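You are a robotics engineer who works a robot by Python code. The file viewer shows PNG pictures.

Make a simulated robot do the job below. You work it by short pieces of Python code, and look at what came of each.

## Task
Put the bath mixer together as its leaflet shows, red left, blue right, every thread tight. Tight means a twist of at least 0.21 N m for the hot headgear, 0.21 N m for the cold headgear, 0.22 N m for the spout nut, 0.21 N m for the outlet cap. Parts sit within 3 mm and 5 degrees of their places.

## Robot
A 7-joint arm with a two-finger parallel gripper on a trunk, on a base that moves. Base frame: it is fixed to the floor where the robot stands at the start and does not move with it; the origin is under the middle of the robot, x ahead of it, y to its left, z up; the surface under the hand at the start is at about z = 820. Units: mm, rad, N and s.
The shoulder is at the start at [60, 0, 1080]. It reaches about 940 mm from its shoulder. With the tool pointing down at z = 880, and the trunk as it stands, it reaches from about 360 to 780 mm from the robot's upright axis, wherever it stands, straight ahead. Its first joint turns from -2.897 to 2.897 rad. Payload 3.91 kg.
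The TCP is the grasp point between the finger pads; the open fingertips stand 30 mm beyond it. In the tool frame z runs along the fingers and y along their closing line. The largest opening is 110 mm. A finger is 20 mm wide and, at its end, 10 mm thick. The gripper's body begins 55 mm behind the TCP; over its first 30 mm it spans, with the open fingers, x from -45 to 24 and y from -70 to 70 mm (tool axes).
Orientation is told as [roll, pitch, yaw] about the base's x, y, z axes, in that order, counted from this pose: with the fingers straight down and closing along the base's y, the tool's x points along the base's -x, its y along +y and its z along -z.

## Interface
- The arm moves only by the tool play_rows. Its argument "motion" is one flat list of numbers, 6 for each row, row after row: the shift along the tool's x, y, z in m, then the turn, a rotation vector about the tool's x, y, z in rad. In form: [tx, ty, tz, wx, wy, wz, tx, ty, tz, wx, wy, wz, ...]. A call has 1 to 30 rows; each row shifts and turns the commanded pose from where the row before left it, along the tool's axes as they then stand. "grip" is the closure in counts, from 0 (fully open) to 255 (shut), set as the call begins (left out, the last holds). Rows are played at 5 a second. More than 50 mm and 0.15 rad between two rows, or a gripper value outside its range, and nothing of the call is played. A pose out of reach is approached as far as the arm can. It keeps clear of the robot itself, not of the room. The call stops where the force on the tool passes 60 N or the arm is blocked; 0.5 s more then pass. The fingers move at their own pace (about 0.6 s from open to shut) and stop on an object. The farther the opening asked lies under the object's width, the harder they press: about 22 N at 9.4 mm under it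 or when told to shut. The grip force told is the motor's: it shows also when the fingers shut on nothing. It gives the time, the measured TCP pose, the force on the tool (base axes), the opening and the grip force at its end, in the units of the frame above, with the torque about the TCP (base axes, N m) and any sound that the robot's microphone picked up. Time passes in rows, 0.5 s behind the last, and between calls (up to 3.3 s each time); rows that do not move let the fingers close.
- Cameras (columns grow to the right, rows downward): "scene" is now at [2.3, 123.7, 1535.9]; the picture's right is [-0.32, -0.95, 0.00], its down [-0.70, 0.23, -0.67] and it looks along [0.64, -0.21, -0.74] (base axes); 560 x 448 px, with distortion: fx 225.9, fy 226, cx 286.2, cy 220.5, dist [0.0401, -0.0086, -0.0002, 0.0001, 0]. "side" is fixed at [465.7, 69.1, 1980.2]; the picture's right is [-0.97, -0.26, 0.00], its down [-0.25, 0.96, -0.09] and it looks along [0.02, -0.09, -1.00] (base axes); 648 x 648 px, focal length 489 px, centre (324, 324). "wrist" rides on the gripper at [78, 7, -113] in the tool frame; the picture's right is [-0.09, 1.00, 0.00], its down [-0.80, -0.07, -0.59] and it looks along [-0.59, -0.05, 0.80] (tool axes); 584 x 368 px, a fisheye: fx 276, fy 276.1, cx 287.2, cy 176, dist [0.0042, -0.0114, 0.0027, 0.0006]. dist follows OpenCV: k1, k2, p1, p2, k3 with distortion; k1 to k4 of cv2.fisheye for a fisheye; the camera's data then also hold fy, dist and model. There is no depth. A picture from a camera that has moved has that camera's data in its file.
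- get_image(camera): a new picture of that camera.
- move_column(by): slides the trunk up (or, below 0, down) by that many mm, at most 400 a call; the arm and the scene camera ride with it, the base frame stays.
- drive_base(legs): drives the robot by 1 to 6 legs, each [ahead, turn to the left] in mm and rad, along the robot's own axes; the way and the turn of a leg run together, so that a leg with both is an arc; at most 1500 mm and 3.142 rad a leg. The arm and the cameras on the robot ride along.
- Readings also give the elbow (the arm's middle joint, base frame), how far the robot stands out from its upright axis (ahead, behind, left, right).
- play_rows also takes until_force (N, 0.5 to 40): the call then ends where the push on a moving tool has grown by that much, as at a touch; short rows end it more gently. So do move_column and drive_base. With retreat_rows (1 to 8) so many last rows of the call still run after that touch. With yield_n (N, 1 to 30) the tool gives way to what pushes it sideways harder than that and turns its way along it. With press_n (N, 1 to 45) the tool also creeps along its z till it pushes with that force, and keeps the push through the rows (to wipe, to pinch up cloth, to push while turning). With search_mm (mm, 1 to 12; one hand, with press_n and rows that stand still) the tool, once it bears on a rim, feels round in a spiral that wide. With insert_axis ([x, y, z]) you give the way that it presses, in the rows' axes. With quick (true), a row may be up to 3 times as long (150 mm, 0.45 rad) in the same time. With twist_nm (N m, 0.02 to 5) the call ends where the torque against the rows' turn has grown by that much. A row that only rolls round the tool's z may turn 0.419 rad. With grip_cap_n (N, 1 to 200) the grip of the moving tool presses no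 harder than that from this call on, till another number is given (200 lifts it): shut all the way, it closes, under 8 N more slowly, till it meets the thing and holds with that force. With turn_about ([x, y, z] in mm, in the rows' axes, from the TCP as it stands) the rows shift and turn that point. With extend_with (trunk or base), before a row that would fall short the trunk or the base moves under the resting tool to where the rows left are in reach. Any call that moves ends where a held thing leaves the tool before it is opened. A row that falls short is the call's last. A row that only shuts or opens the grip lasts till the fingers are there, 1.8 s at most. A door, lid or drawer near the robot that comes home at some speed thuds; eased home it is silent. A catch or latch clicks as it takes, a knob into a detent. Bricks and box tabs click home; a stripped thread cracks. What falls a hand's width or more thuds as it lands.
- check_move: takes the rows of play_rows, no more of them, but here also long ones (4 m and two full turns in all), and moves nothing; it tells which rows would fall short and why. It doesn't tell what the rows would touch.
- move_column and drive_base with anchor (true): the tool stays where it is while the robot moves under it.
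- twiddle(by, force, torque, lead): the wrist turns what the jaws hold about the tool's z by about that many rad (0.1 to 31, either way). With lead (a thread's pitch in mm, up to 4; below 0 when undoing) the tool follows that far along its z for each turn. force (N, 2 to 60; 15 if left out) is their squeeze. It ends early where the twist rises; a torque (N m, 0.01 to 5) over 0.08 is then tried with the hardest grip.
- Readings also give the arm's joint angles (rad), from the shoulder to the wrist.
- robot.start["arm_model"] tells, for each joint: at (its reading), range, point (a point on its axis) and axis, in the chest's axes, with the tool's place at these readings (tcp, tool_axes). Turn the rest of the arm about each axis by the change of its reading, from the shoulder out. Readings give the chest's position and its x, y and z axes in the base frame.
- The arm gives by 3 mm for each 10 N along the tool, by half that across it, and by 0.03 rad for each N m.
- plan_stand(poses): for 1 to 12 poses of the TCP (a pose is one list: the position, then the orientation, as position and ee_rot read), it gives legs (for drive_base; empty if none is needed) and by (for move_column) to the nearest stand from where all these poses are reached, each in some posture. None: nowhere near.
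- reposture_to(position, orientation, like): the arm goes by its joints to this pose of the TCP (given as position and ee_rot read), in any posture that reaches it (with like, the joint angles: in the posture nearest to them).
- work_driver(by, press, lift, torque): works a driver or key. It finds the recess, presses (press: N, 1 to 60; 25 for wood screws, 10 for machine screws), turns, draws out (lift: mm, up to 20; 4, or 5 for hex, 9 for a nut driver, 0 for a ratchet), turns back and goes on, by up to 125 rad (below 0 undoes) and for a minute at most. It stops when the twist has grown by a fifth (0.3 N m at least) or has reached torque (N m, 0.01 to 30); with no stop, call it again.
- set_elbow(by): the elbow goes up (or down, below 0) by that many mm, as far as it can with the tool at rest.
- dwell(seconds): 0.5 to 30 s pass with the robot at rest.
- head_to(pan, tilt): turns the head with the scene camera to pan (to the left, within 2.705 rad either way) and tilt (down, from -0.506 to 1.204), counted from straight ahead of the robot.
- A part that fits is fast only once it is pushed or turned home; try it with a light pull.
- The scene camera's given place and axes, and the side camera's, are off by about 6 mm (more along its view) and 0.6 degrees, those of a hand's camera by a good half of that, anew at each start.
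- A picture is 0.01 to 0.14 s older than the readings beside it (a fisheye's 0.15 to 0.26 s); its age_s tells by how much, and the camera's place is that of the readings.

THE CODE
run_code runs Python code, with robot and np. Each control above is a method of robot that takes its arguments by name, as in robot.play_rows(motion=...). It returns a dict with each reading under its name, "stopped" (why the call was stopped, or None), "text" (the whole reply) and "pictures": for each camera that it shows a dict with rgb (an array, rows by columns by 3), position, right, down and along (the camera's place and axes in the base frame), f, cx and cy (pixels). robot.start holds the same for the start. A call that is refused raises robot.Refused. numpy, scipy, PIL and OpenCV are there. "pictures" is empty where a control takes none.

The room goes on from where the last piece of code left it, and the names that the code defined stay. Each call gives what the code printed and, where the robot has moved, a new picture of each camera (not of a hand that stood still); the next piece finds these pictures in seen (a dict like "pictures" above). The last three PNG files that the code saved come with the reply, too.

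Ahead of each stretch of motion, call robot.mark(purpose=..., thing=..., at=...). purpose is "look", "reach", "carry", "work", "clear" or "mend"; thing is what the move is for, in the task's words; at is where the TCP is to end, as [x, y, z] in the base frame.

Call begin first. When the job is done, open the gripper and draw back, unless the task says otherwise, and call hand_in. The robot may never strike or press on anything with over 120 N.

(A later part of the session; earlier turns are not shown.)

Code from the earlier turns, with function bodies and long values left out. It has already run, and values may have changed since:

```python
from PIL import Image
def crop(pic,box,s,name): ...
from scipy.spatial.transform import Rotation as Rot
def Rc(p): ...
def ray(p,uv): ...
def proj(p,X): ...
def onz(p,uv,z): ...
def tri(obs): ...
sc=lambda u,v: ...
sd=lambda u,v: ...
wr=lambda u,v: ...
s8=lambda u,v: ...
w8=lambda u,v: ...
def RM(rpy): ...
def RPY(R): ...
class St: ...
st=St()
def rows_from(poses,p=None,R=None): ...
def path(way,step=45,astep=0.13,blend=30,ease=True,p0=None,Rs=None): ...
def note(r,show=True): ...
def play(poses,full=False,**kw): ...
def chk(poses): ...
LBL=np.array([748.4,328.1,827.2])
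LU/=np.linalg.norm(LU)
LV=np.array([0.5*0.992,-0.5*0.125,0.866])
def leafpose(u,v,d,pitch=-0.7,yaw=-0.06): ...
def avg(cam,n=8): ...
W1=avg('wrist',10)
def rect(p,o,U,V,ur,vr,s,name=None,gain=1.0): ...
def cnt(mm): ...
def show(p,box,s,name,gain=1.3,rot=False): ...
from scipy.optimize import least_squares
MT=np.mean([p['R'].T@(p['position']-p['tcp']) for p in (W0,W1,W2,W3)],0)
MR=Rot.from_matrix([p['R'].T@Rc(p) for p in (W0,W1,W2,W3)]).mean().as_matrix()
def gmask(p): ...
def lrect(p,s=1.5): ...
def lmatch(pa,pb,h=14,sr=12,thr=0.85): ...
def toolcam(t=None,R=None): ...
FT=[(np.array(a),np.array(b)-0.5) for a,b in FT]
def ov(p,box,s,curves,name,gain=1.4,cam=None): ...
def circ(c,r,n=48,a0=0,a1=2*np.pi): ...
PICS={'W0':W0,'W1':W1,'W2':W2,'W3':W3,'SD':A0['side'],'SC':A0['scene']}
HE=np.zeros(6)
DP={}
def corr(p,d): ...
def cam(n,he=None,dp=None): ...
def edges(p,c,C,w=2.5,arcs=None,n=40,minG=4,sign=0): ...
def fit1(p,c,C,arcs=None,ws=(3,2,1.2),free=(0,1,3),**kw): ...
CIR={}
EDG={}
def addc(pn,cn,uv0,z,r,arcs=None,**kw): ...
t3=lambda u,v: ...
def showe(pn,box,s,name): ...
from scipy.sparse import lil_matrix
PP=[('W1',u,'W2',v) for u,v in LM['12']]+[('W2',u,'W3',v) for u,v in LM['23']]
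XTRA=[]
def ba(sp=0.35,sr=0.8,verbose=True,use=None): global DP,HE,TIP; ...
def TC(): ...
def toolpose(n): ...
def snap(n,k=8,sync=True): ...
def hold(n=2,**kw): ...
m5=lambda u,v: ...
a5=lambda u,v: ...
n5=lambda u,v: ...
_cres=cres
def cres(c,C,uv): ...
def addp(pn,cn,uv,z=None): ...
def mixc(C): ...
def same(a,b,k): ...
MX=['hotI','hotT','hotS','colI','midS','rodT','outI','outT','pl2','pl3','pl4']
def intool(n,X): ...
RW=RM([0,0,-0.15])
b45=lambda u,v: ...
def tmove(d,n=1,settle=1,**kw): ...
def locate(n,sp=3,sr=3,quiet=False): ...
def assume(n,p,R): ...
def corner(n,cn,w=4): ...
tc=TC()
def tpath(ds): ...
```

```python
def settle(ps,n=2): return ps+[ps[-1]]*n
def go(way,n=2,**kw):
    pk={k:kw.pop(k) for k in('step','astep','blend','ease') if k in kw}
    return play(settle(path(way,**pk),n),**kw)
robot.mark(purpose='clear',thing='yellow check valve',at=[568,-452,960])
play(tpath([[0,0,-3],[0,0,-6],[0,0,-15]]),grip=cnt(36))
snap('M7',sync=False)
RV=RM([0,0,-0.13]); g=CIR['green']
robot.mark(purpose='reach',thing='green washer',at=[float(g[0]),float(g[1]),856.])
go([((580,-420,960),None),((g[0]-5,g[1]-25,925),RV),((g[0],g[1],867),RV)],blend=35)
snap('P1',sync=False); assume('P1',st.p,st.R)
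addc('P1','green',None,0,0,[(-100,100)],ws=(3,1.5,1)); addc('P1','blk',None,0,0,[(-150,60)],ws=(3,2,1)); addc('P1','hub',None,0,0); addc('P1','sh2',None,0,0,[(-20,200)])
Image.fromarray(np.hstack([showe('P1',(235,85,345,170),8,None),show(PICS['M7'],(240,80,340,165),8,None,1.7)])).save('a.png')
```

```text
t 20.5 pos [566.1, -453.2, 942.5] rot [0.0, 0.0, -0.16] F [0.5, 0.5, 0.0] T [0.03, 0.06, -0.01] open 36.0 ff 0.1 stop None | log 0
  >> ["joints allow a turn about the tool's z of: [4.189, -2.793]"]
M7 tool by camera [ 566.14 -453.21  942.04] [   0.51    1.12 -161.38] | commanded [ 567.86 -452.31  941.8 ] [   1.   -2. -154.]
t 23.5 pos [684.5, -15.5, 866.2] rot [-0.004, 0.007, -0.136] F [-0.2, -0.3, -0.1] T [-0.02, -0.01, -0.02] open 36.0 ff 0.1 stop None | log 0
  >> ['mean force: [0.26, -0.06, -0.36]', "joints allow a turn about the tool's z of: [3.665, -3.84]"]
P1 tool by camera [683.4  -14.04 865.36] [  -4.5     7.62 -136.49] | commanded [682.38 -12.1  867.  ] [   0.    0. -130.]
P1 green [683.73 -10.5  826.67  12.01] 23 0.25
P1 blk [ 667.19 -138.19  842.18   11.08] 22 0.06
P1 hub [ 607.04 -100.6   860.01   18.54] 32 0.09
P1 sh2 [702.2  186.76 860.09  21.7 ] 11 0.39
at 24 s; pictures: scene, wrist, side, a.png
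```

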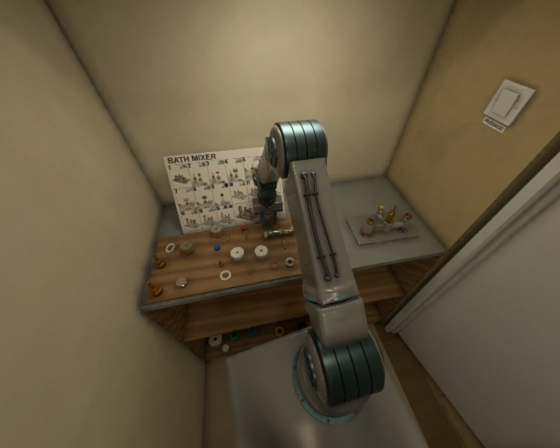

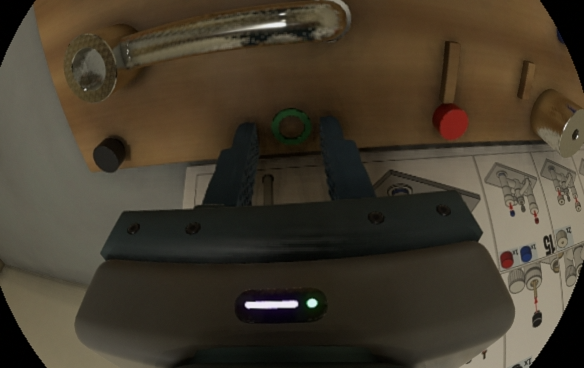

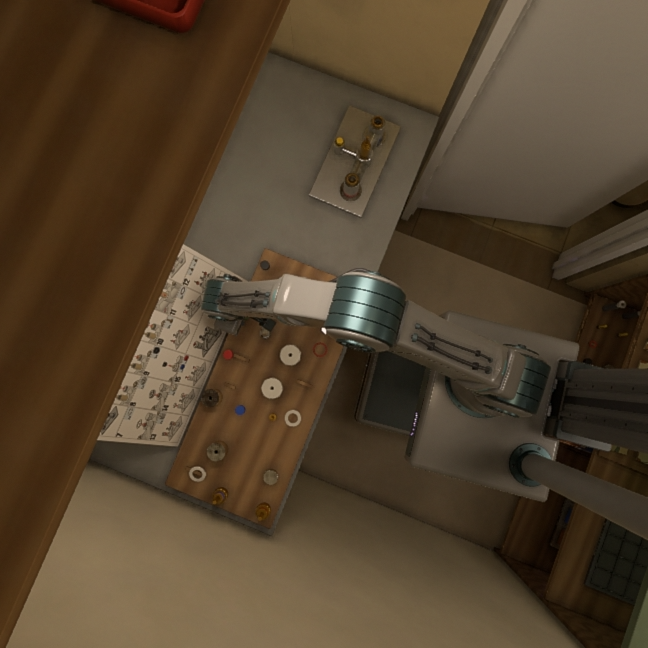

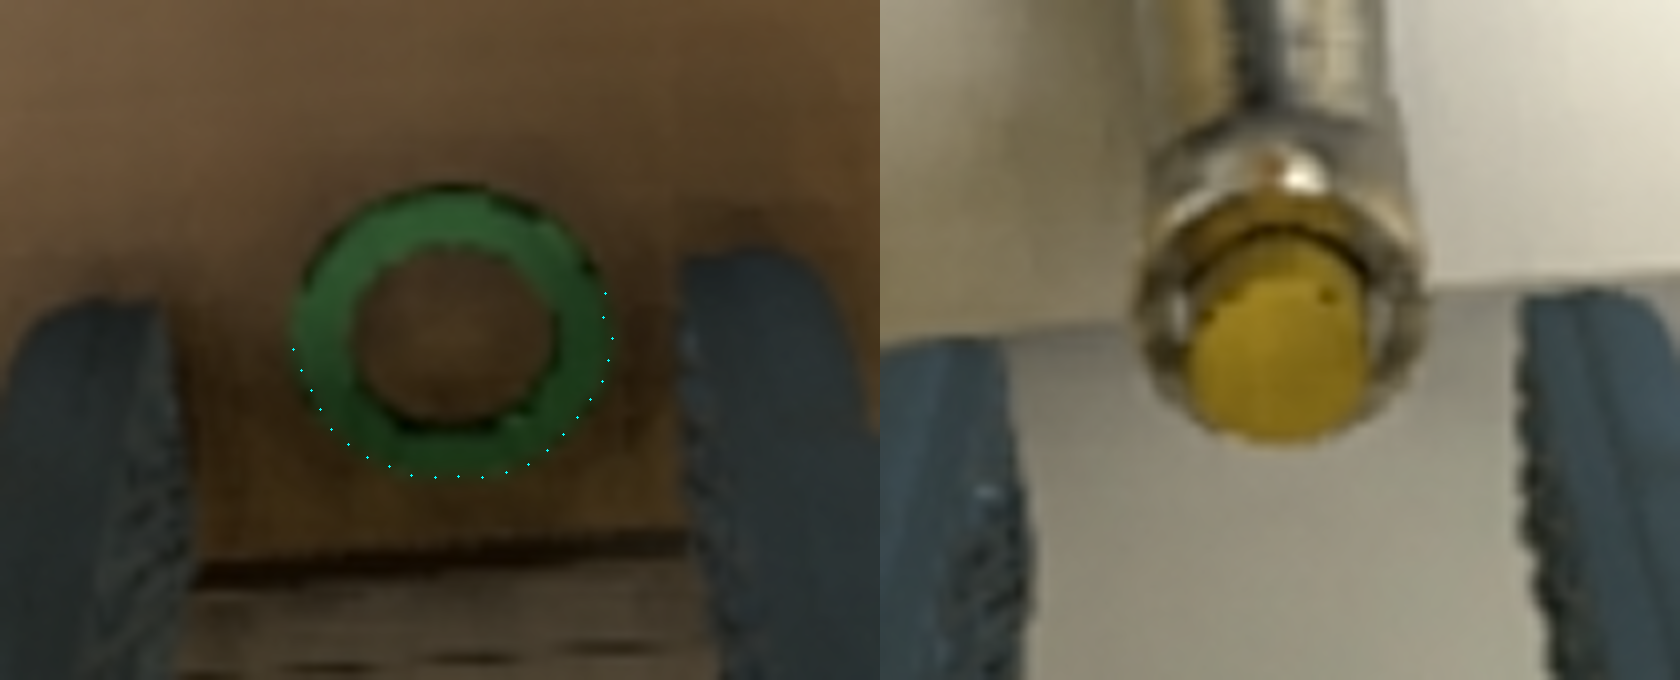

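```python
EDG.pop(('P1','sh2')); DP['P1']=np.zeros(6)
for k in [k for k in EDG if k[1]=='green' and k[0]!='P1']: EDG.pop(k)
def gch(p):  # green-ness picture
    a=p['f32']; q=dict(p); g=(a[...,1]-a[...,0]); q['f32']=np.stack([g,g,g],2); return q
C,uv,m=fit1(gch(PICS['P1']),cam('P1'),CIR['green'],[(-100,100)],ws=(3,2,1),sign=-1,minG=2); print(C,m); EDG['P1','green']=uv
for n in('W2','W3','W4'):
    C,uv,m=fit1(gch(PICS[n]),cam(n),np.r_[CIR['green'][:3],12],[(-120,60)],ws=(2,1),sign=-1,minG=2); print(C,m); EDG[n,'green']=uv
addc('P1','red',(451,122),837,11,[(-60,160)]); addc('W2','red',t3(729,14),837,11,[(-80,80)],ws=(2,1)); addc('SD','red',sd(552,498),837,11,ws=(1.5,1))
ba(sp=1.5,sr=2,verbose=['P1','green','red','blk','hub','yel'])
st.p,st.R=toolpose('P1'); print(st.p,RPY(st.R)*1000,intool('P1',CIR['green']))
g=CIR['green']
ps=[(np.array([g[0],g[1],st.p[2]-3]),RV)]+[(np.array([g[0],g[1],st.p[2]-3-2.5*i]),RV) for i in range(1,6)]
play(ps,until_force=3,grip=cnt(31))
snap('P2',sync=False); show(PICS['P2'],(235,95,345,180),8,'a.png',2);
```

```text
[683.39 -12.49 826.67  12.09] 0.11567335842531336
[682.86 -12.72 826.67  11.94] 0.008158428151962016
[682.87 -12.92 826.67  12.01] 0.016591787922652902
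[682.74 -12.85 826.67  12.04] 0.08142668109698073
P1 red [694.92  89.97 837.    10.91] 25 0.05
W2 red [694.65  89.14 837.    10.54] 15 0.07
SD red [694.8   89.25 837.    10.28] 40 0.12
HE [-0.17  3.82  3.   -0.13 -1.32 -1.62] sd [0.26 0.4  0.65 1.41 1.31 1.4 ] tip [ 9.37 29.84] cam in tool [  74.48    6.33 -111.84]
P1 [ 0.61 -0.53  0.77  0.47 -1.23  0.66]
yel [679.67 131.5  846.4    7.25] [0.88 0.71 1.24 0.06]
green [682.17 -11.81 828.34  11.91] [0.74 0.65 1.02 0.08]
hub [ 607.38 -100.43  859.72   18.4 ] [0.64 0.57 0.95 0.07]
blk [ 665.94 -137.1   842.5    11.12] [0.68 0.57 0.97 0.08]
red [694.1   89.26 838.01  10.63] [0.84 0.67 1.1  0.09]
bad [(('SD', 'blue'), 4.7), (('SD', 'blk'), 5.4), (('M1', 'midS'), 5.0), (('SD', 'hotI'), 4.2), (('M2', 'midS'), 4.7), (('M3', 'rodT'), 4.6), (('M4', 'rodT'), 5.5)]
[683.48 -13.6  864.39] [  -5.07    8.13 -137.76] [ 1.25  1.77 36.05]
t 24.8 pos [681.9, -12.1, 859.6] rot [0.002, -0.002, -0.127] F [-0.5, -0.7, 0.6] T [0.01, -0.04, -0.02] open 30.7 ff 0.1 stop stopped in row 4: the force on the tool changed by as much as was asked; the commanded pose now lies on the row's line, as far along as the tool got | log 0
  >> ["joints allow a turn about the tool's z of: [3.665, -3.84]", "stopped in row 4: the force on the tool changed by as much as was asked; the commanded pose now lies on the row's line, as far along as the tool got"]
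P2 tool by camera [680.95 -11.85 859.95] [   1.73   -1.67 -129.62] | commanded [681.9 -12.1 859.6] [   2.   -2. -127.]
at 25 s; pictures: scene, wrist, side, a.png
```

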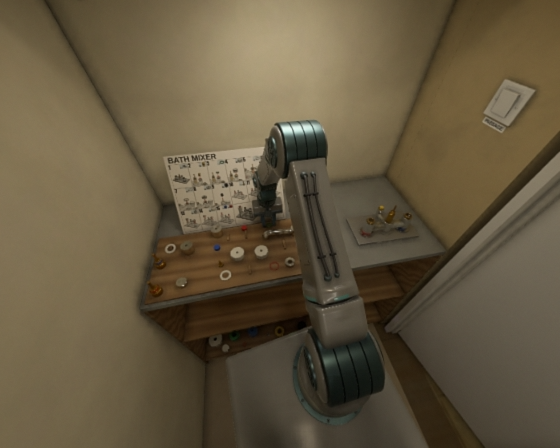

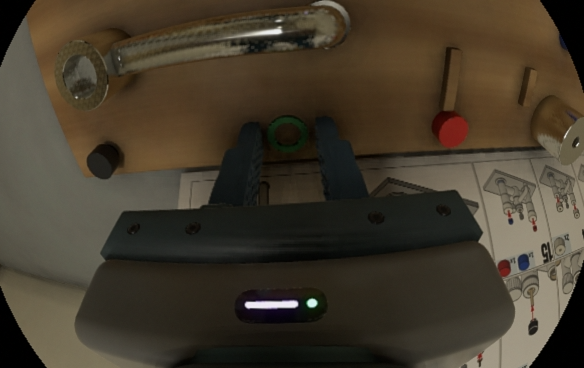

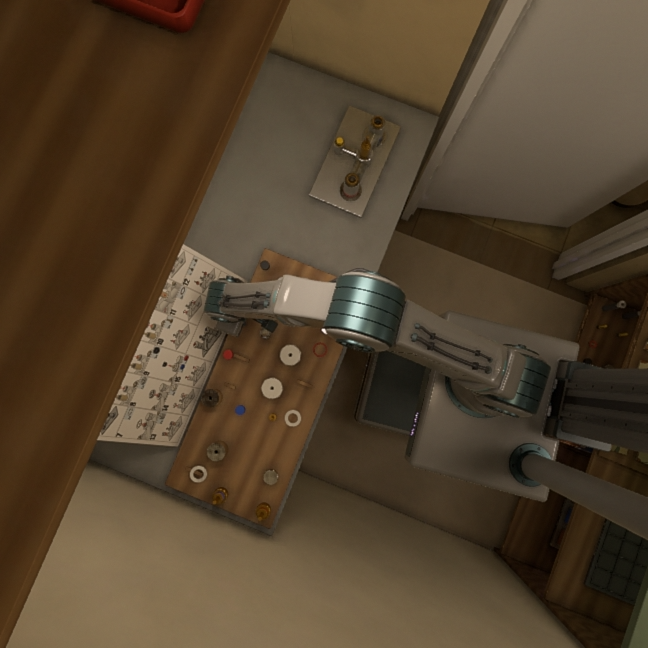

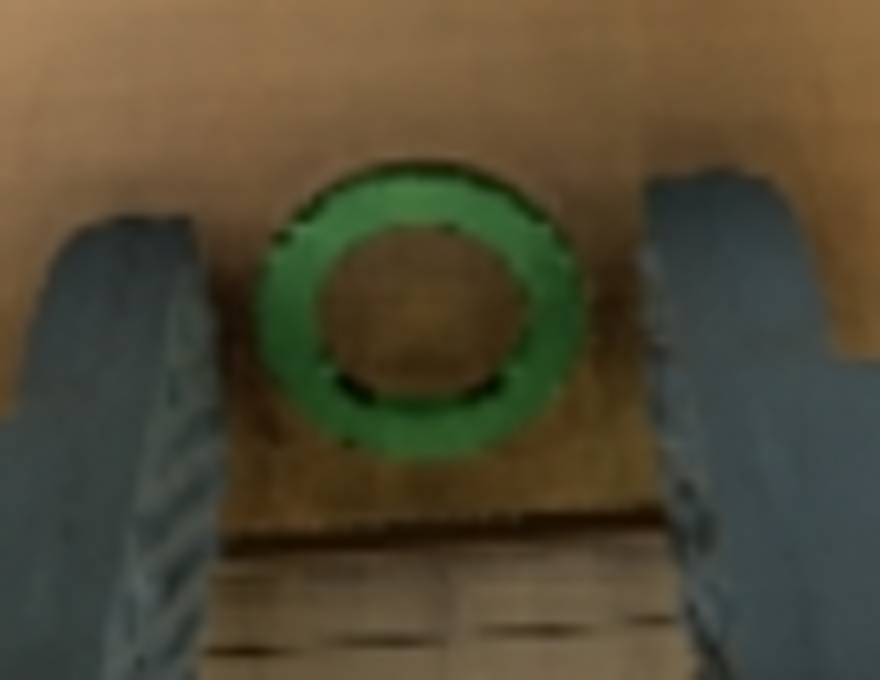

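```python
C,uv,m=fit1(gch(PICS['P2']),cam('P2'),CIR['green'],[(-100,100)],ws=(3,2,1),sign=-1,minG=2); EDG['P2','green']=uv; print(C,m)
addc('P2','red',None,0,0,[(-60,160)]); addc('P2','blk',None,0,0,[(-150,60)],ws=(3,2,1)); addc('P2','hub',None,0,0)
ba(sp=1.5,sr=2,verbose=['P1','P2','green','red','blk','hub','yel'])
print(toolpose('P2')[0],intool('P2',CIR['green']))
tc=TC()
for z in(28,30,32): print(fit1(gch(PICS['P2']),tc,[0,0,z,12],[(80,280)],ws=(2,1),sign=-1,minG=2)[::2], fit1(gch(PICS['P2']),tc,[0,0,z,7.7],None,ws=(2,1),sign=1,minG=2)[::2])
print(st.r['text'])
```

```text
[682.08 -12.66 828.34  11.98] 0.02642888505779732
P2 red [694.08  89.17 838.01  10.74] 21 0.11
P2 blk [ 665.85 -139.11  842.5    11.01] 22 0.15
P2 hub [ 606.68 -102.04  859.72   18.52] 30 0.14
HE [-0.19  3.84  2.99 -0.04 -1.23 -1.64] sd [0.26 0.4  0.65 1.39 1.3  1.39] tip [ 9.37 29.83] cam in tool [  74.47    6.31 -111.85]
P1 [ 0.47 -0.52  0.55  0.35 -0.91  0.69]
P2 [ 0.77 -0.1   0.91  0.48  0.04 -0.12]
yel [679.53 131.35 846.63   7.25] [0.84 0.68 1.22 0.06]
green [682.03 -11.86 828.61  11.9 ] [0.7  0.6  0.99 0.07]
hub [ 607.28 -100.53  859.87   18.38] [0.61 0.54 0.93 0.06]
blk [ 665.86 -137.19  842.7    11.06] [0.65 0.55 0.94 0.07]
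red [693.89  89.16 838.3   10.64] [0.79 0.64 1.05 0.07]
bad [(('SD', 'blue'), 4.7), (('SD', 'blk'), 5.6), (('M1', 'midS'), 5.0), (('SD', 'hotI'), 4.2), (('M2', 'midS'), 4.7), (('M3', 'rodT'), 4.6), (('M4', 'rodT'), 5.5)]
[681.51 -11.18 859.13] [-0.56 -0.65 30.52]
(array([ 0.69, -0.54, 28.  , 11.64]), 0.08721189415021606) (array([ 0.96, -0.51, 28.  ,  7.37]), 0.12665890052687917)
(array([-0.37, -0.62, 30.  , 11.81]), 0.09330467846163336) (array([-0.05, -0.62, 30.  ,  7.44]), 0.1381822592740608)
(array([-1.42, -0.72, 32.  , 11.98]), 0.08188809773738814) (array([-1.07, -0.7 , 32.  ,  7.54]), 0.19993368489949792)
time: 24.8
position: [681.9, -12.1, 859.6]
ee_rot: [0.002, -0.002, -0.127]
ft_force: [-0.5, -0.7, 0.6]
torque: [0.01, -0.04, -0.02]
opening: 30.7
finger_force: 0.1
joint angles: [0.086, 0.817, 0.094, 1.646, -0.108, 0.679, 0.188]
elbow: [432.3, -23.8, 1307.8]
joints allow a turn about the tool's z of: [3.665, -3.84]
trunk travel left (down, up): [-525.0, 85.0]
robot x, y, heading: [67.4, 1.1, -0.006]
stands out: [661.0, 250.0, 258.0, 258.0]
chest position: [70.5, -0.2, 1080.9]
chest axes: [[1.0, -0.0019, 0.0], [0.0019, 1.0, -0.0001], [0.0, 0.0001, 1.0]]
head pan, tilt: [-0.323, 0.833]
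stopped in row 4: the force on the tool changed by as much as was asked; the commanded pose now lies on the row's line, as far along as the tool got
at 25 s; pictures: none, as the robot has not moved
```

```python
play(tpath([[-0.3,-0.4,1.5],[0,0,0],[0,0,0],[0,0,0]]))
snap('P3',sync=False)
for z in(28,30): print(fit1(gch(PICS['P3']),TC(),[0,0,z,12],[(80,280)],ws=(2,1),sign=-1,minG=2)[::2])
```

```text
t 25.6 pos [681.9, -12.1, 859.5] rot [0.001, -0.002, -0.127] F [-0.8, 0.0, 3.2] T [-0.03, 0.07, -0.01] open 31.3 ff 0.5 stop None | log 0
  >> ['mean force: [-0.45, 0.0, 2.82]', "joints allow a turn about the tool's z of: [3.665, -3.84]"]
P3 tool by camera [680.94 -11.77 859.86] [   0.76   -1.7  -129.74] | commanded [682.15 -12.53 858.1 ] [   2.   -2. -127.]
(array([ 0.71, -0.57, 28.  , 11.68]), 0.08176535216334471)
(array([-0.37, -0.67, 30.  , 11.83]), 0.12062878011085616)
at 26 s; pictures: scene, wrist, side
```

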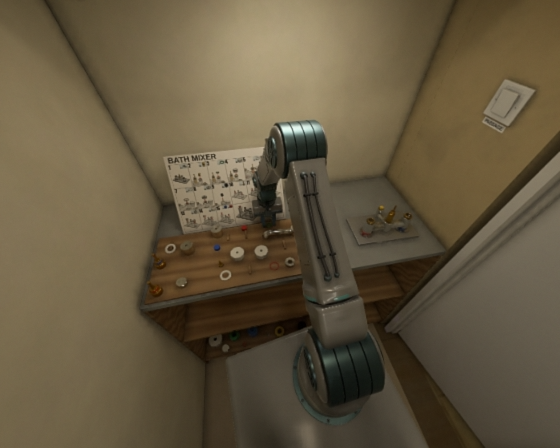

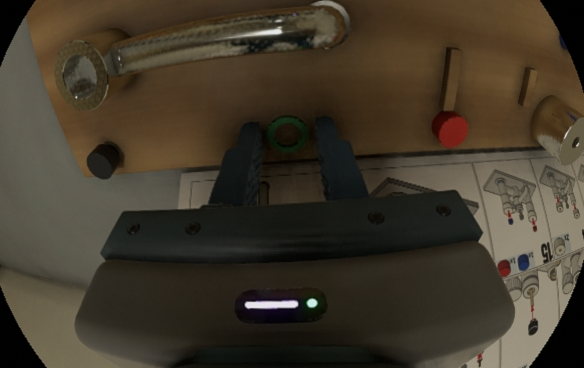

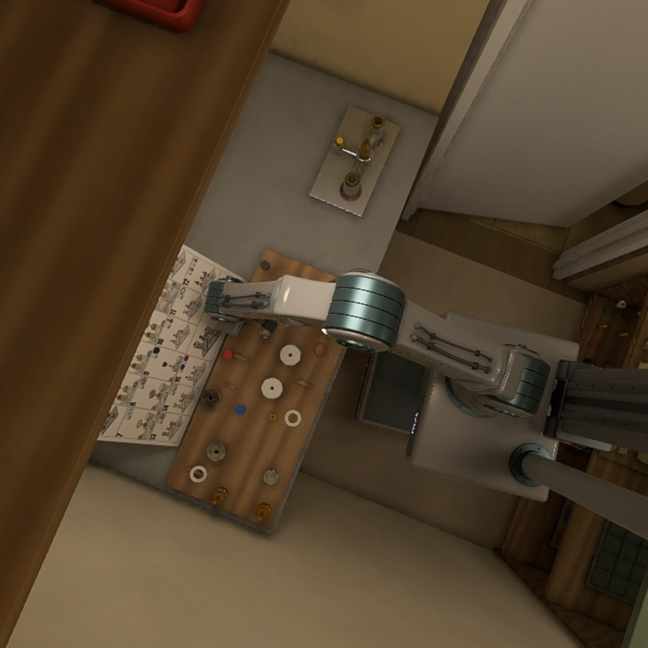

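```python
play(tpath([[0,0,-0.8],[0,0,0]]),grip=255)
snap('G2',sync=False)
WP=[n for n in PICS if PICS[n].get('model')=='fisheye']
mts=np.array([PICS[n]['R'].T@(PICS[n]['position']-PICS[n]['tcp']) for n in WP]); print(mts.mean(0),mts.std(0))
MTn=mts.mean(0); HE[:3]+=MR.T@(MT-MTn)*0; MT=MTn
MR=Rot.from_matrix([PICS[n]['R'].T@Rc(PICS[n]) for n in WP]).mean().as_matrix()
LAG={'W1','W2','W3','W4','M1','M2','M3'}
TOUCH=[('P2','green',28.0,0.3)]
TIP=np.array([9.4,30.,0.5])
from scipy.optimize._numdiff import approx_derivative, group_columns
def ba(sp=0.9,sr=1.5,verbose=True):
    global HE,DP,TIP
    pn=[n for n in PICS if any(k[0]==n for k in EDG) or any(n in (q[0],q[2]) for q in PP)]; cn=[n for n in CIR if any(k[1]==n for k in EDG)]
    x0=np.r_[HE,TIP,np.concatenate([DP.get(n,np.zeros(6)) for n in pn]),np.concatenate([CIR[n] for n in cn])]
    o1=9; o2=9+6*len(pn); z0={n:CIR[n][2] for n in cn}
    grp={}
    for a,u,b,v in PP: grp.setdefault((a,b),[]).append(np.r_[u,v])
    grp={k:np.array(v) for k,v in grp.items()}
    def blocks(x):
        he=x[:6]; dp={n:x[o1+6*i:o1+6*i+6] for i,n in enumerate(pn)}; C={n:x[o2+4*i:o2+4*i+4] for i,n in enumerate(cn)}
        cs={n:cam(n,he,dp) for n in pn}; B=[]
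        ip=lambda n:list(range(6))+list(range(o1+6*pn.index(n),o1+6*pn.index(n)+6)); ic=lambda n:list(range(o2+4*cn.index(n),o2+4*cn.index(n)+4))
        for (a,b),uv in EDG.items():
            if len(uv)<5: continue
            B.append((cres(cs[a],C[b],uv)/(0.16*np.sqrt(len(uv)/2.5)),ip(a)+ic(b),(a,b)))
        for (a,b),m in grp.items():
            da=ray(cs[a],m[:,:2]); db=ray(cs[b],m[:,2:]); t=cs[b]['position']-cs[a]['position']; n=np.cross(t,da); n/=np.linalg.norm(n,axis=1,keepdims=True)
            B.append((np.sum(n*db,1)*276/0.3,ip(a)+ip(b),(a,b)))
        tc=corr(toolcam(MT),he)
        B.append((np.concatenate([(proj(tc,[a[0]/10*x[6],a[1]+np.sign(a[1])*x[8],x[7]])[0]-b)/0.5 for a,b in FT]),list(range(9)),'tips'))
        B.append((np.r_[he[:3]/3,he[3:]/5,(x[6]-9.7)/0.6,(x[7]-29.8)/0.4,x[8]/0.8],list(range(9)),'prior'))
        for a,b,zz,s in TOUCH:
            R=Rc(cs[a])@Rc(tc).T; p=cs[a]['position']-R@tc['position']
            B.append((np.array([((R.T@(C[b][:3]-p))[2]-zz)/s]),ip(a)+ic(b),'touch '+a))
        for n in pn:
            s=(np.r_[[2.5]*3,[3]*3] if n in LAG else np.r_[[sp]*3,[sr]*3]) if PICS[n].get('model')=='fisheye' else np.r_[6,6,10,10,10,10]
            B.append((dp[n]/s,ip(n)[6:],'pose '+n))
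        for n in cn: B.append((np.array([(C[n][2]-z0[n])/30]),ic(n),'z'))
        for f,ns in XTRA: B.append((np.atleast_1d(f(C)),sum([ic(n) for n in ns],[]),'x'+str(ns)))
        return B
    B=blocks(x0); S=lil_matrix((sum(len(b[0]) for b in B),len(x0)),dtype=int); i=0
    for r,ix,_ in B:
        for j in set(ix): S[i:i+len(r),j]=1
        i+=len(r)
    S=S.tocsc(); G=group_columns(S); fun=lambda x:np.concatenate([b[0] for b in blocks(x)]); x=x0.copy()
    for it in range(8):
        r=fun(x); J=approx_derivative(fun,x,method='2-point',abs_step=1e-3,sparsity=(S,G),f0=r).toarray(); w=1/np.sqrt(1+(r/1.5)**2)
        H=J.T@(J*w[:,None]); dx=-np.linalg.solve(H+1e-6*np.eye(len(x)),J.T@(r*w)); x+=dx
        if np.abs(dx).max()<0.03: break
    sdv=np.sqrt(np.diag(np.linalg.inv(H)))
    HE=x[:6]; TIP=x[6:9]; DP.update({n:x[o1+6*i:o1+6*i+6] for i,n in enumerate(pn)})
    for i,n in enumerate(cn): CIR[n]=x[o2+4*i:o2+4*i+4]
    print('HE',HE,'sd',sdv[:6],'tip',TIP,'cam in tool',corr(toolcam(MT),HE)['position'])
    if verbose:
        for n in pn:
            if verbose is True or n in verbose: print(n,DP[n])
        for i,n in enumerate(cn):
            if verbose is True or n in verbose: print(n,CIR[n],sdv[o2+4*i:o2+4*i+4])
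        print('bad',[(b[2],round(float(np.sqrt(np.sum(b[0]**2))),1)) for b in blocks(x) if np.sum(b[0]**2)>16])
# the seated valve seen in M7
for k in [('SD','blue'),('SD','blk')]: EDG.pop(k,None)
ba()
print(intool('P2',CIR['green']),toolpose('P2')[0],intool('W4',CIR['yel']))
show(PICS['G2'],(235,95,345,180),8,'a.png',2);
```

```text
t 26.4 pos [682.0, -12.2, 859.5] rot [0.001, -0.002, -0.127] F [-1.0, 0.7, 2.2] T [-0.04, 0.03, -0.01] open 22.1 ff 21.1 stop None | log 0
  >> ["joints allow a turn about the tool's z of: [3.665, -3.84]"]
G2 tool by camera [681.   -11.83 859.85] [   0.21   -1.49 -129.74] | commanded [682.15 -12.53 858.9 ] [   2.   -2. -127.]
[  79.7     7.14 -111.87] [0.63 0.88 0.51]
HE [-0.21  4.64  0.81 -0.84 -1.32 -2.1 ] sd [0.25 0.33 0.51 1.45 1.33 1.38] tip [ 9.48 29.68  0.72] cam in tool [  75.52    6.55 -113.99]
W0 [ 0.75 -0.3   0.07 -0.31  0.54  0.03]
W1 [-2.02  0.25 -2.94  0.59 -2.34 -0.66]
W2 [-1.91  0.61 -0.24  0.2  -0.85  1.67]
W3 [-1.24  0.86 -0.1  -0.09 -1.17  0.9 ]
SD [-0.29  2.5  -1.98  3.2   0.74  3.08]
W4 [-0.11  0.63 -1.39 -0.01  3.04  0.87]
M1 [ 0.22  0.22 -0.4   1.88  0.88  1.66]
M2 [ 0.62  0.44 -0.33  1.09  2.47  2.41]
M3 [-1.61  1.93 -1.26 -1.75  0.12 -2.93]
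M4 [ 0.07  0.24  0.92 -0.65 -0.58 -1.63]
P1 [-0.17 -0.38 -0.18  0.17 -0.76  0.6 ]
P2 [ 0.16  0.07  0.19  0.23  0.11 -0.16]
yel [678.2  130.7  850.33   7.22] [0.79 0.67 1.08 0.07]
blue [631.7  204.9  840.3   10.79] [0.78 0.89 1.5  0.11]
green [680.97 -12.28 831.89  11.87] [0.59 0.53 0.57 0.07]
sh2 [700.46 192.89 864.5   20.59] [0.85 0.78 0.92 0.11]
sh1 [654.84 303.96 866.04  20.32] [0.89 1.01 0.93 0.09]
hub [ 606.37 -100.94  862.89   18.37] [0.55 0.49 0.68 0.06]
rr1 [ 541.72 -100.75  830.51   17.57] [0.7  0.56 1.29 0.15]
blk [ 664.99 -137.66  845.83   10.97] [0.59 0.51 0.67 0.08]
h1 [551.02  52.92 854.81  23.67] [0.71 0.61 1.11 0.15]
wr1 [508.98 192.38 831.69  18.89] [0.79 0.84 1.19 0.16]
nut [480.74 -33.13 842.2   17.39] [0.69 0.57 1.44 0.15]
cap [522.92 330.42 848.47  16.15] [0.92 1.12 1.2  0.17]
rr2 [488.14  22.86 830.15  17.34] [0.7  0.6  1.39 0.15]
hotI [ 514.33 -368.38  906.63    9.68] [0.65 0.64 0.74 0.05]
outI [ 565.58 -452.64  890.61    7.87] [0.75 0.74 0.83 0.1 ]
outT [ 565.57 -452.71  890.61   12.08] [0.75 0.74 0.83 0.09]
midS [ 502.69 -442.72  891.79   19.36] [0.71 0.74 0.82 0.09]
colI [ 491.01 -516.99  906.62    9.65] [0.8  0.88 0.74 0.04]
rodT [ 502.7  -442.72  968.53    2.62] [0.71 0.74 0.81 0.03]
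pl2 [ 609.34 -334.32  831.24    0.  ] [0.76 0.66 1.06 0.1 ]
pl4 [ 571.9  -580.23  831.24    0.  ] [0.95 1.12 1.06 0.1 ]
pl3 [ 433.83 -558.41  831.24    0.  ] [1.12 1.38 1.06 0.16]
rodP [ 502.7  -442.72  968.53    0.  ] [0.72 0.74 0.81 0.16]
red [692.71  88.51 841.55  10.63] [0.69 0.61 0.73 0.08]
bad [(('M1', 'midS'), 4.4), (('M2', 'midS'), 4.1), (('M3', 'rodT'), 4.0), (('M4', 'rodT'), 4.8)]
[ 0.61 -0.57 28.07] [681.58 -11.85 859.97] [ 3.05  0.48 21.  ]
at 26 s; pictures: scene, wrist, side, a.png
```

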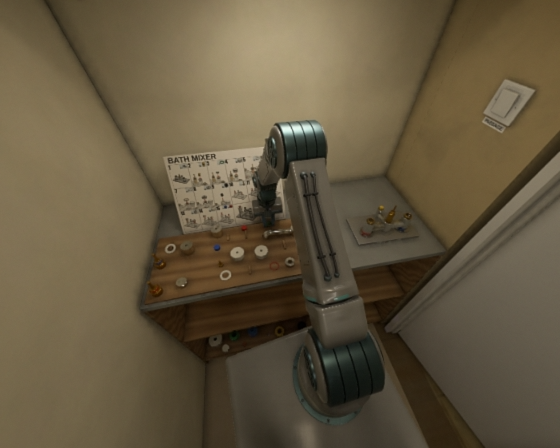

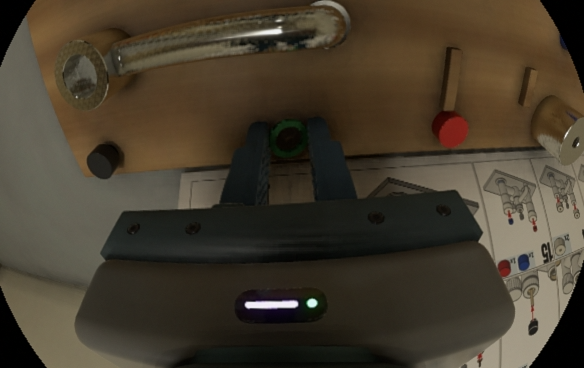

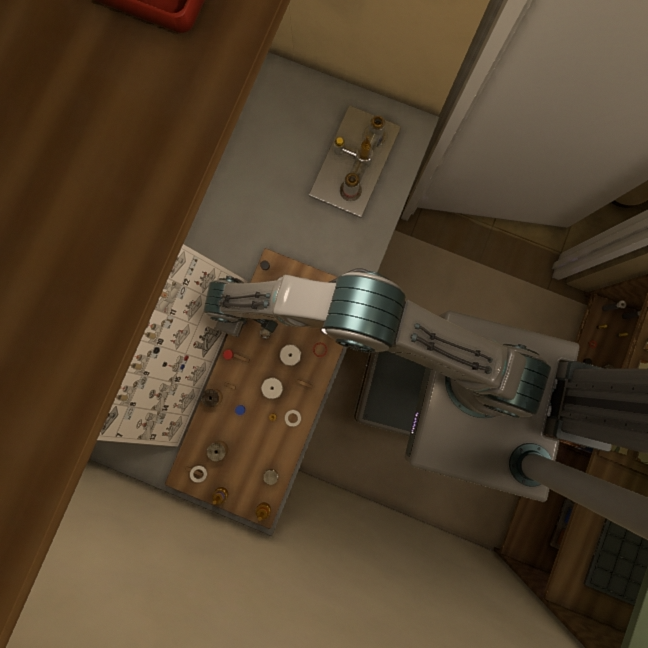

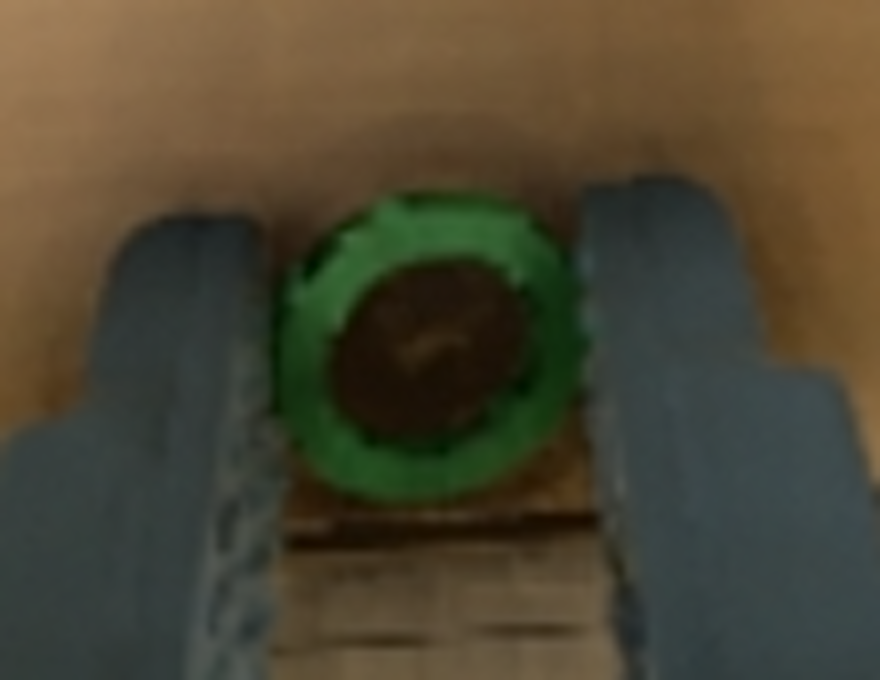

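```python
def circ3(c,r,tx,ty,n=48,a=None):
    a=np.linspace(0,2*np.pi,n,endpoint=False) if a is None else a
    return np.array(c,float)+np.c_[r*np.cos(a),r*np.sin(a),0*a]@Rot.from_rotvec([tx,ty,0]).as_matrix().T
def fitring(p,c,x0,radii,free,ws=(3,2,1.2,1),chan=None,minG=2):
    """x=[cx,cy,cz,tx,ty]; radii: list of (r,sign,arcs,dz)"""
    x=np.array(x0,float); p=chan(p) if chan else p
    def lc(x):
        Q=Rot.from_rotvec([x[3],x[4],0]).as_matrix(); d=dict(c); d['position']=Q.T@(c['position']-x[:3])
        for k in('right','down','along'): d[k]=Q.T@c[k]
        return d
    for w in ws:
        E=[edges(p,lc(x),np.array([0,0,dz,r]),w,arcs,sign=s,minG=minG) for r,s,arcs,dz in radii]
        def f(v):
            y=x.copy(); y[free]=v; l=lc(y); return np.concatenate([_cres(l,np.array([0,0,dz,r]),e) for (r,s,arcs,dz),e in zip(radii,E) if len(e)])
        o=least_squares(f,x[free],loss='soft_l1',f_scale=0.25,x_scale=np.array([1,1,1,.05,.05])[free]); x[free]=o.x
    return x,float(np.median(np.abs(o.fun))),[len(e) for e in E]
GR=[(11.85,-1,None,0),(7.6,1,None,0)]
print(fitring(PICS['P3'],TC(),[0.6,-.5,28,0,0],GR,[0,1,3,4],chan=gch))
q=avg('wrist',8)
for z in(24,26):
    x,m,_=fitring(q,TC(),[0.6,0,z,0.3,0],GR,[0,1,3,4],chan=gch); print(x,m)
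ov(q,(235,95,345,180),8,[circ3(x[:3],r,x[3],x[4]) for r in(11.85,7.6)],'a.png',2,TC());
```

```text
(array([ 0.68, -0.57, 28.  ,  0.  , -0.01]), 0.12850600222679257, [40, 39])
[ 0.    0.22 24.    0.37 -0.04] 0.305298422334253
[-1.06  0.1  26.    0.35 -0.08] 0.351647577498972
at 26 s; pictures: a.png
```

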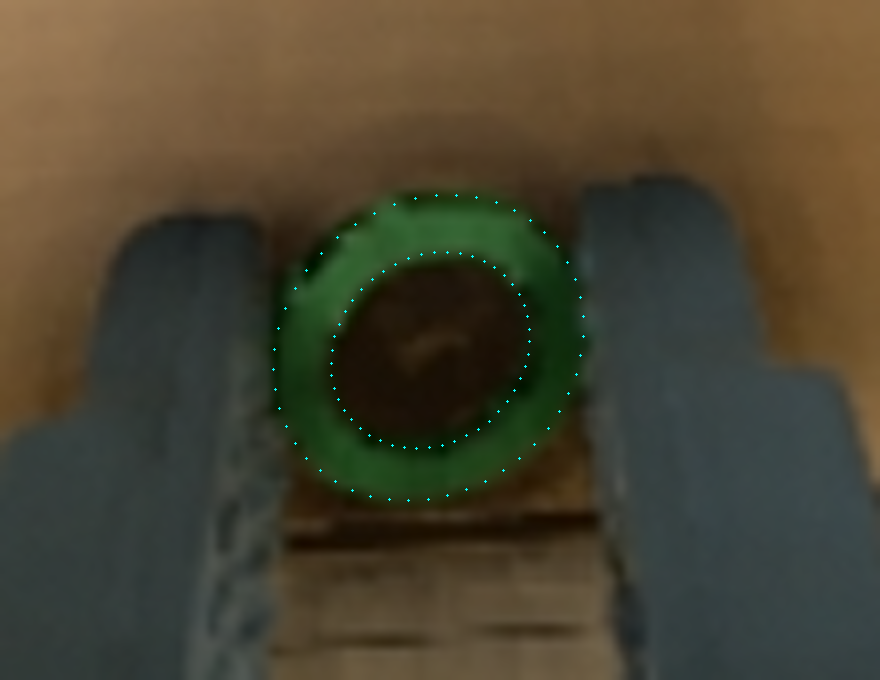

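```python
robot.mark(purpose='mend',thing='green washer',at=[682,-12,859.5])
hold(1,grip=cnt(29),grip_cap_n=3)
q=avg('wrist',6); print(fitring(q,TC(),[0.6,0,28,0,0],GR,[0,1,3,4],chan=gch))
hold(7,grip=255,grip_cap_n=3)
snap('G2',sync=False); print(fitring(PICS['G2'],TC(),[0.6,0,28,0,0],GR,[0,1,3,4],chan=gch))
Image.fromarray(np.hstack([show(q,(245,100,335,175),8,None,2),show(PICS['G2'],(245,100,335,175),8,None,2)])).save('a.png')
```

```text
t 27.0 pos [681.9, -11.8, 859.5] rot [0.001, -0.002, -0.127] F [0.7, 0.8, 2.6] T [-0.04, 0.04, -0.02] open 29.0 ff 0.1 stop None | log 0
  >> ['mean force: [-0.36, -0.05, 3.42]', "joints allow a turn about the tool's z of: [3.665, -3.84]"]
(array([ 0.49, -1.22, 28.  , -0.  , -0.01]), 0.23734776494460946, [40, 40])
t 29.2 pos [682.0, -11.6, 859.5] rot [0.001, -0.002, -0.127] F [1.0, 1.1, 3.3] T [0.03, 0.02, 0.02] open 22.0 ff 2.4 stop None | log 0
  >> ['mean force: [0.45, 0.8, 3.37]', "joints allow a turn about the tool's z of: [3.665, -3.84]"]
G2 tool by camera [683.16 -10.96 859.32] [   1.46   -2.59 -127.08] | commanded [682.15 -12.53 858.9 ] [   2.   -2. -127.]
(array([ 1.45,  0.02, 28.  , -0.02, -0.01]), 0.14809268793154542, [35, 40])
at 29 s; pictures: scene, wrist, side, a.png
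```

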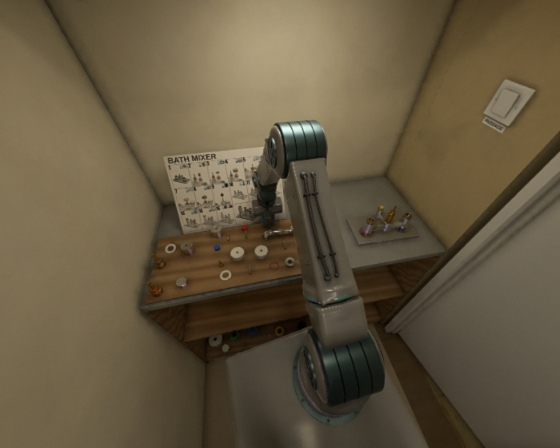

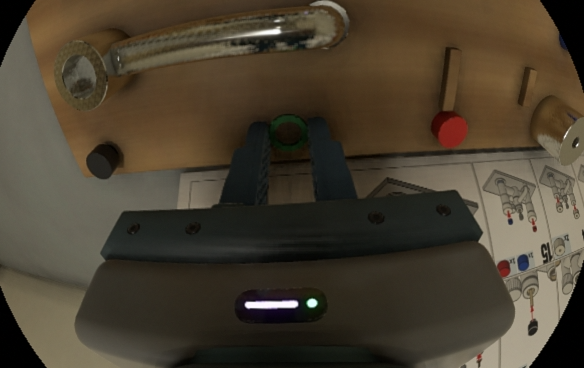

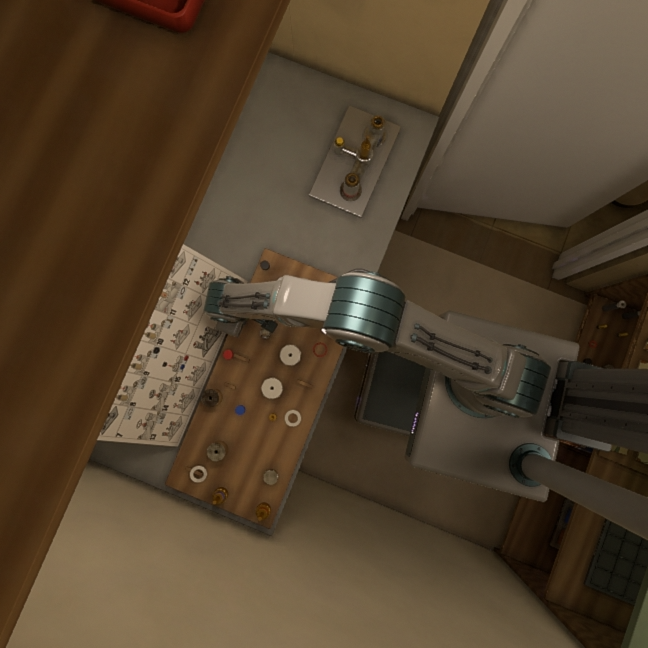

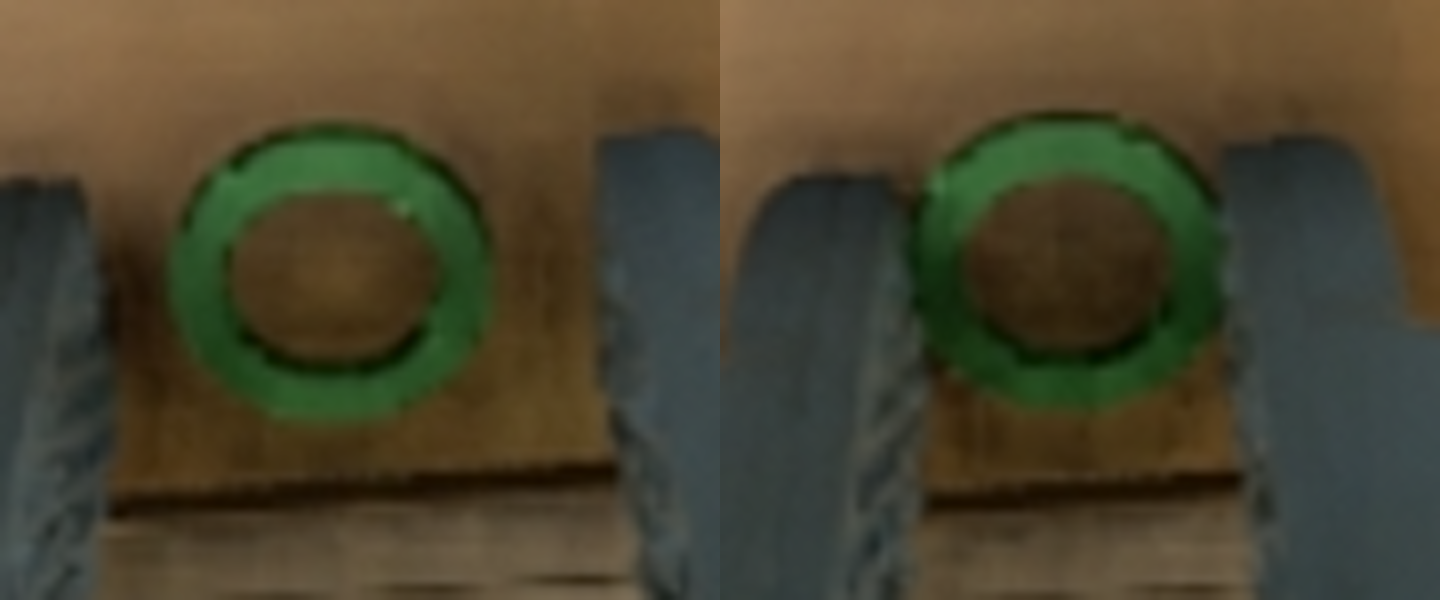

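```python
o=CIR['outI']; HELD=np.array([1.45,0,30])
q=np.array([o[0],o[1],899+12])-RW@HELD
st.p=np.array([682.0,-11.8,858.7])
robot.mark(purpose='carry',thing='green washer',at=[float(q[0]),float(q[1]),921.])
go([(st.p+[0,0,65],None),((578,-400,965),RW),(q,RW)],blend=35,n=3)
snap('M8',sync=False)
def mixfit(n,which=('colI','hotI','rodT','pl2','pl4'),rep=2):
    for it in range(rep):
        for k in which:
            if k.startswith('pl'): addp(n,k,corner(n,k,5 if it==0 else 4))
            else:
                c=cam(n); kw=dict(colI=dict(sign=1),hotI=dict(arcs=[(-20,170)]),rodT=dict(minG=2)).get(k,{})
                if it==0 and k=='rodT': continue
                C,uv,m=fit1(PICS[n],c,CIR[k],ws=(3.5,2,1) if it==0 else (1.5,1),free=(0,1),**kw); EDG[n,k]=uv
                if it==rep-1: print(k,C-CIR[k],len(uv),round(m,2))
        locate(n,1.5,1.5,quiet=it<rep-1)
mixfit('M8')
print(fitring(PICS['M8'],TC(),[1.4,0,28,0,0],GR,[0,1,3,4],chan=gch))
Image.fromarray(np.hstack([showe('M8',(100,0,460,170),3,None),show(PICS['M8'],(250,80,330,165),6,None,1.7)])).save('a.png')
```

```text
t 32.5 pos [567.1, -449.0, 941.6] rot [0.005, 0.002, -0.152] F [-0.6, 0.3, -0.1] T [-0.04, 0.0, 0.01] open 11.8 ff 0.1 stop stopped in row 15: the held thing left the tool; the commanded pose is now the measured one | log 0
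  >> ['mean force: [0.13, -0.28, -0.3]', "joints allow a turn about the tool's z of: [4.189, -2.793]", 'stopped in row 15: the held thing left the tool; the commanded pose is now the measured one']
M8 tool by camera [ 566.51 -450.44  942.49] [   4.79    2.51 -151.91] | commanded [ 567.1 -449.   941.6] [   5.    2. -152.]
colI [0.01 0.02 0.   0.  ] 38 0.14
hotI [ 0.07 -0.02  0.    0.  ] 22 0.14
rodT [ 0.08 -0.2   0.    0.  ] 32 0.26
M8 dp [-0.05 -0.11  1.99 -1.68 -0.05 -3.17] cost 16.4 tool [ 567.74 -450.82  940.95] [   2.73    1.01 -149.4 ] cmd [ 567.1 -449.   941.6] [   5.    2. -152.]
(array([ 2.3 ,  0.41, 28.  ,  0.39,  0.04]), 0.37460002064491016, [3, 14])
at 33 s; pictures: scene, wrist, side, a.png
```

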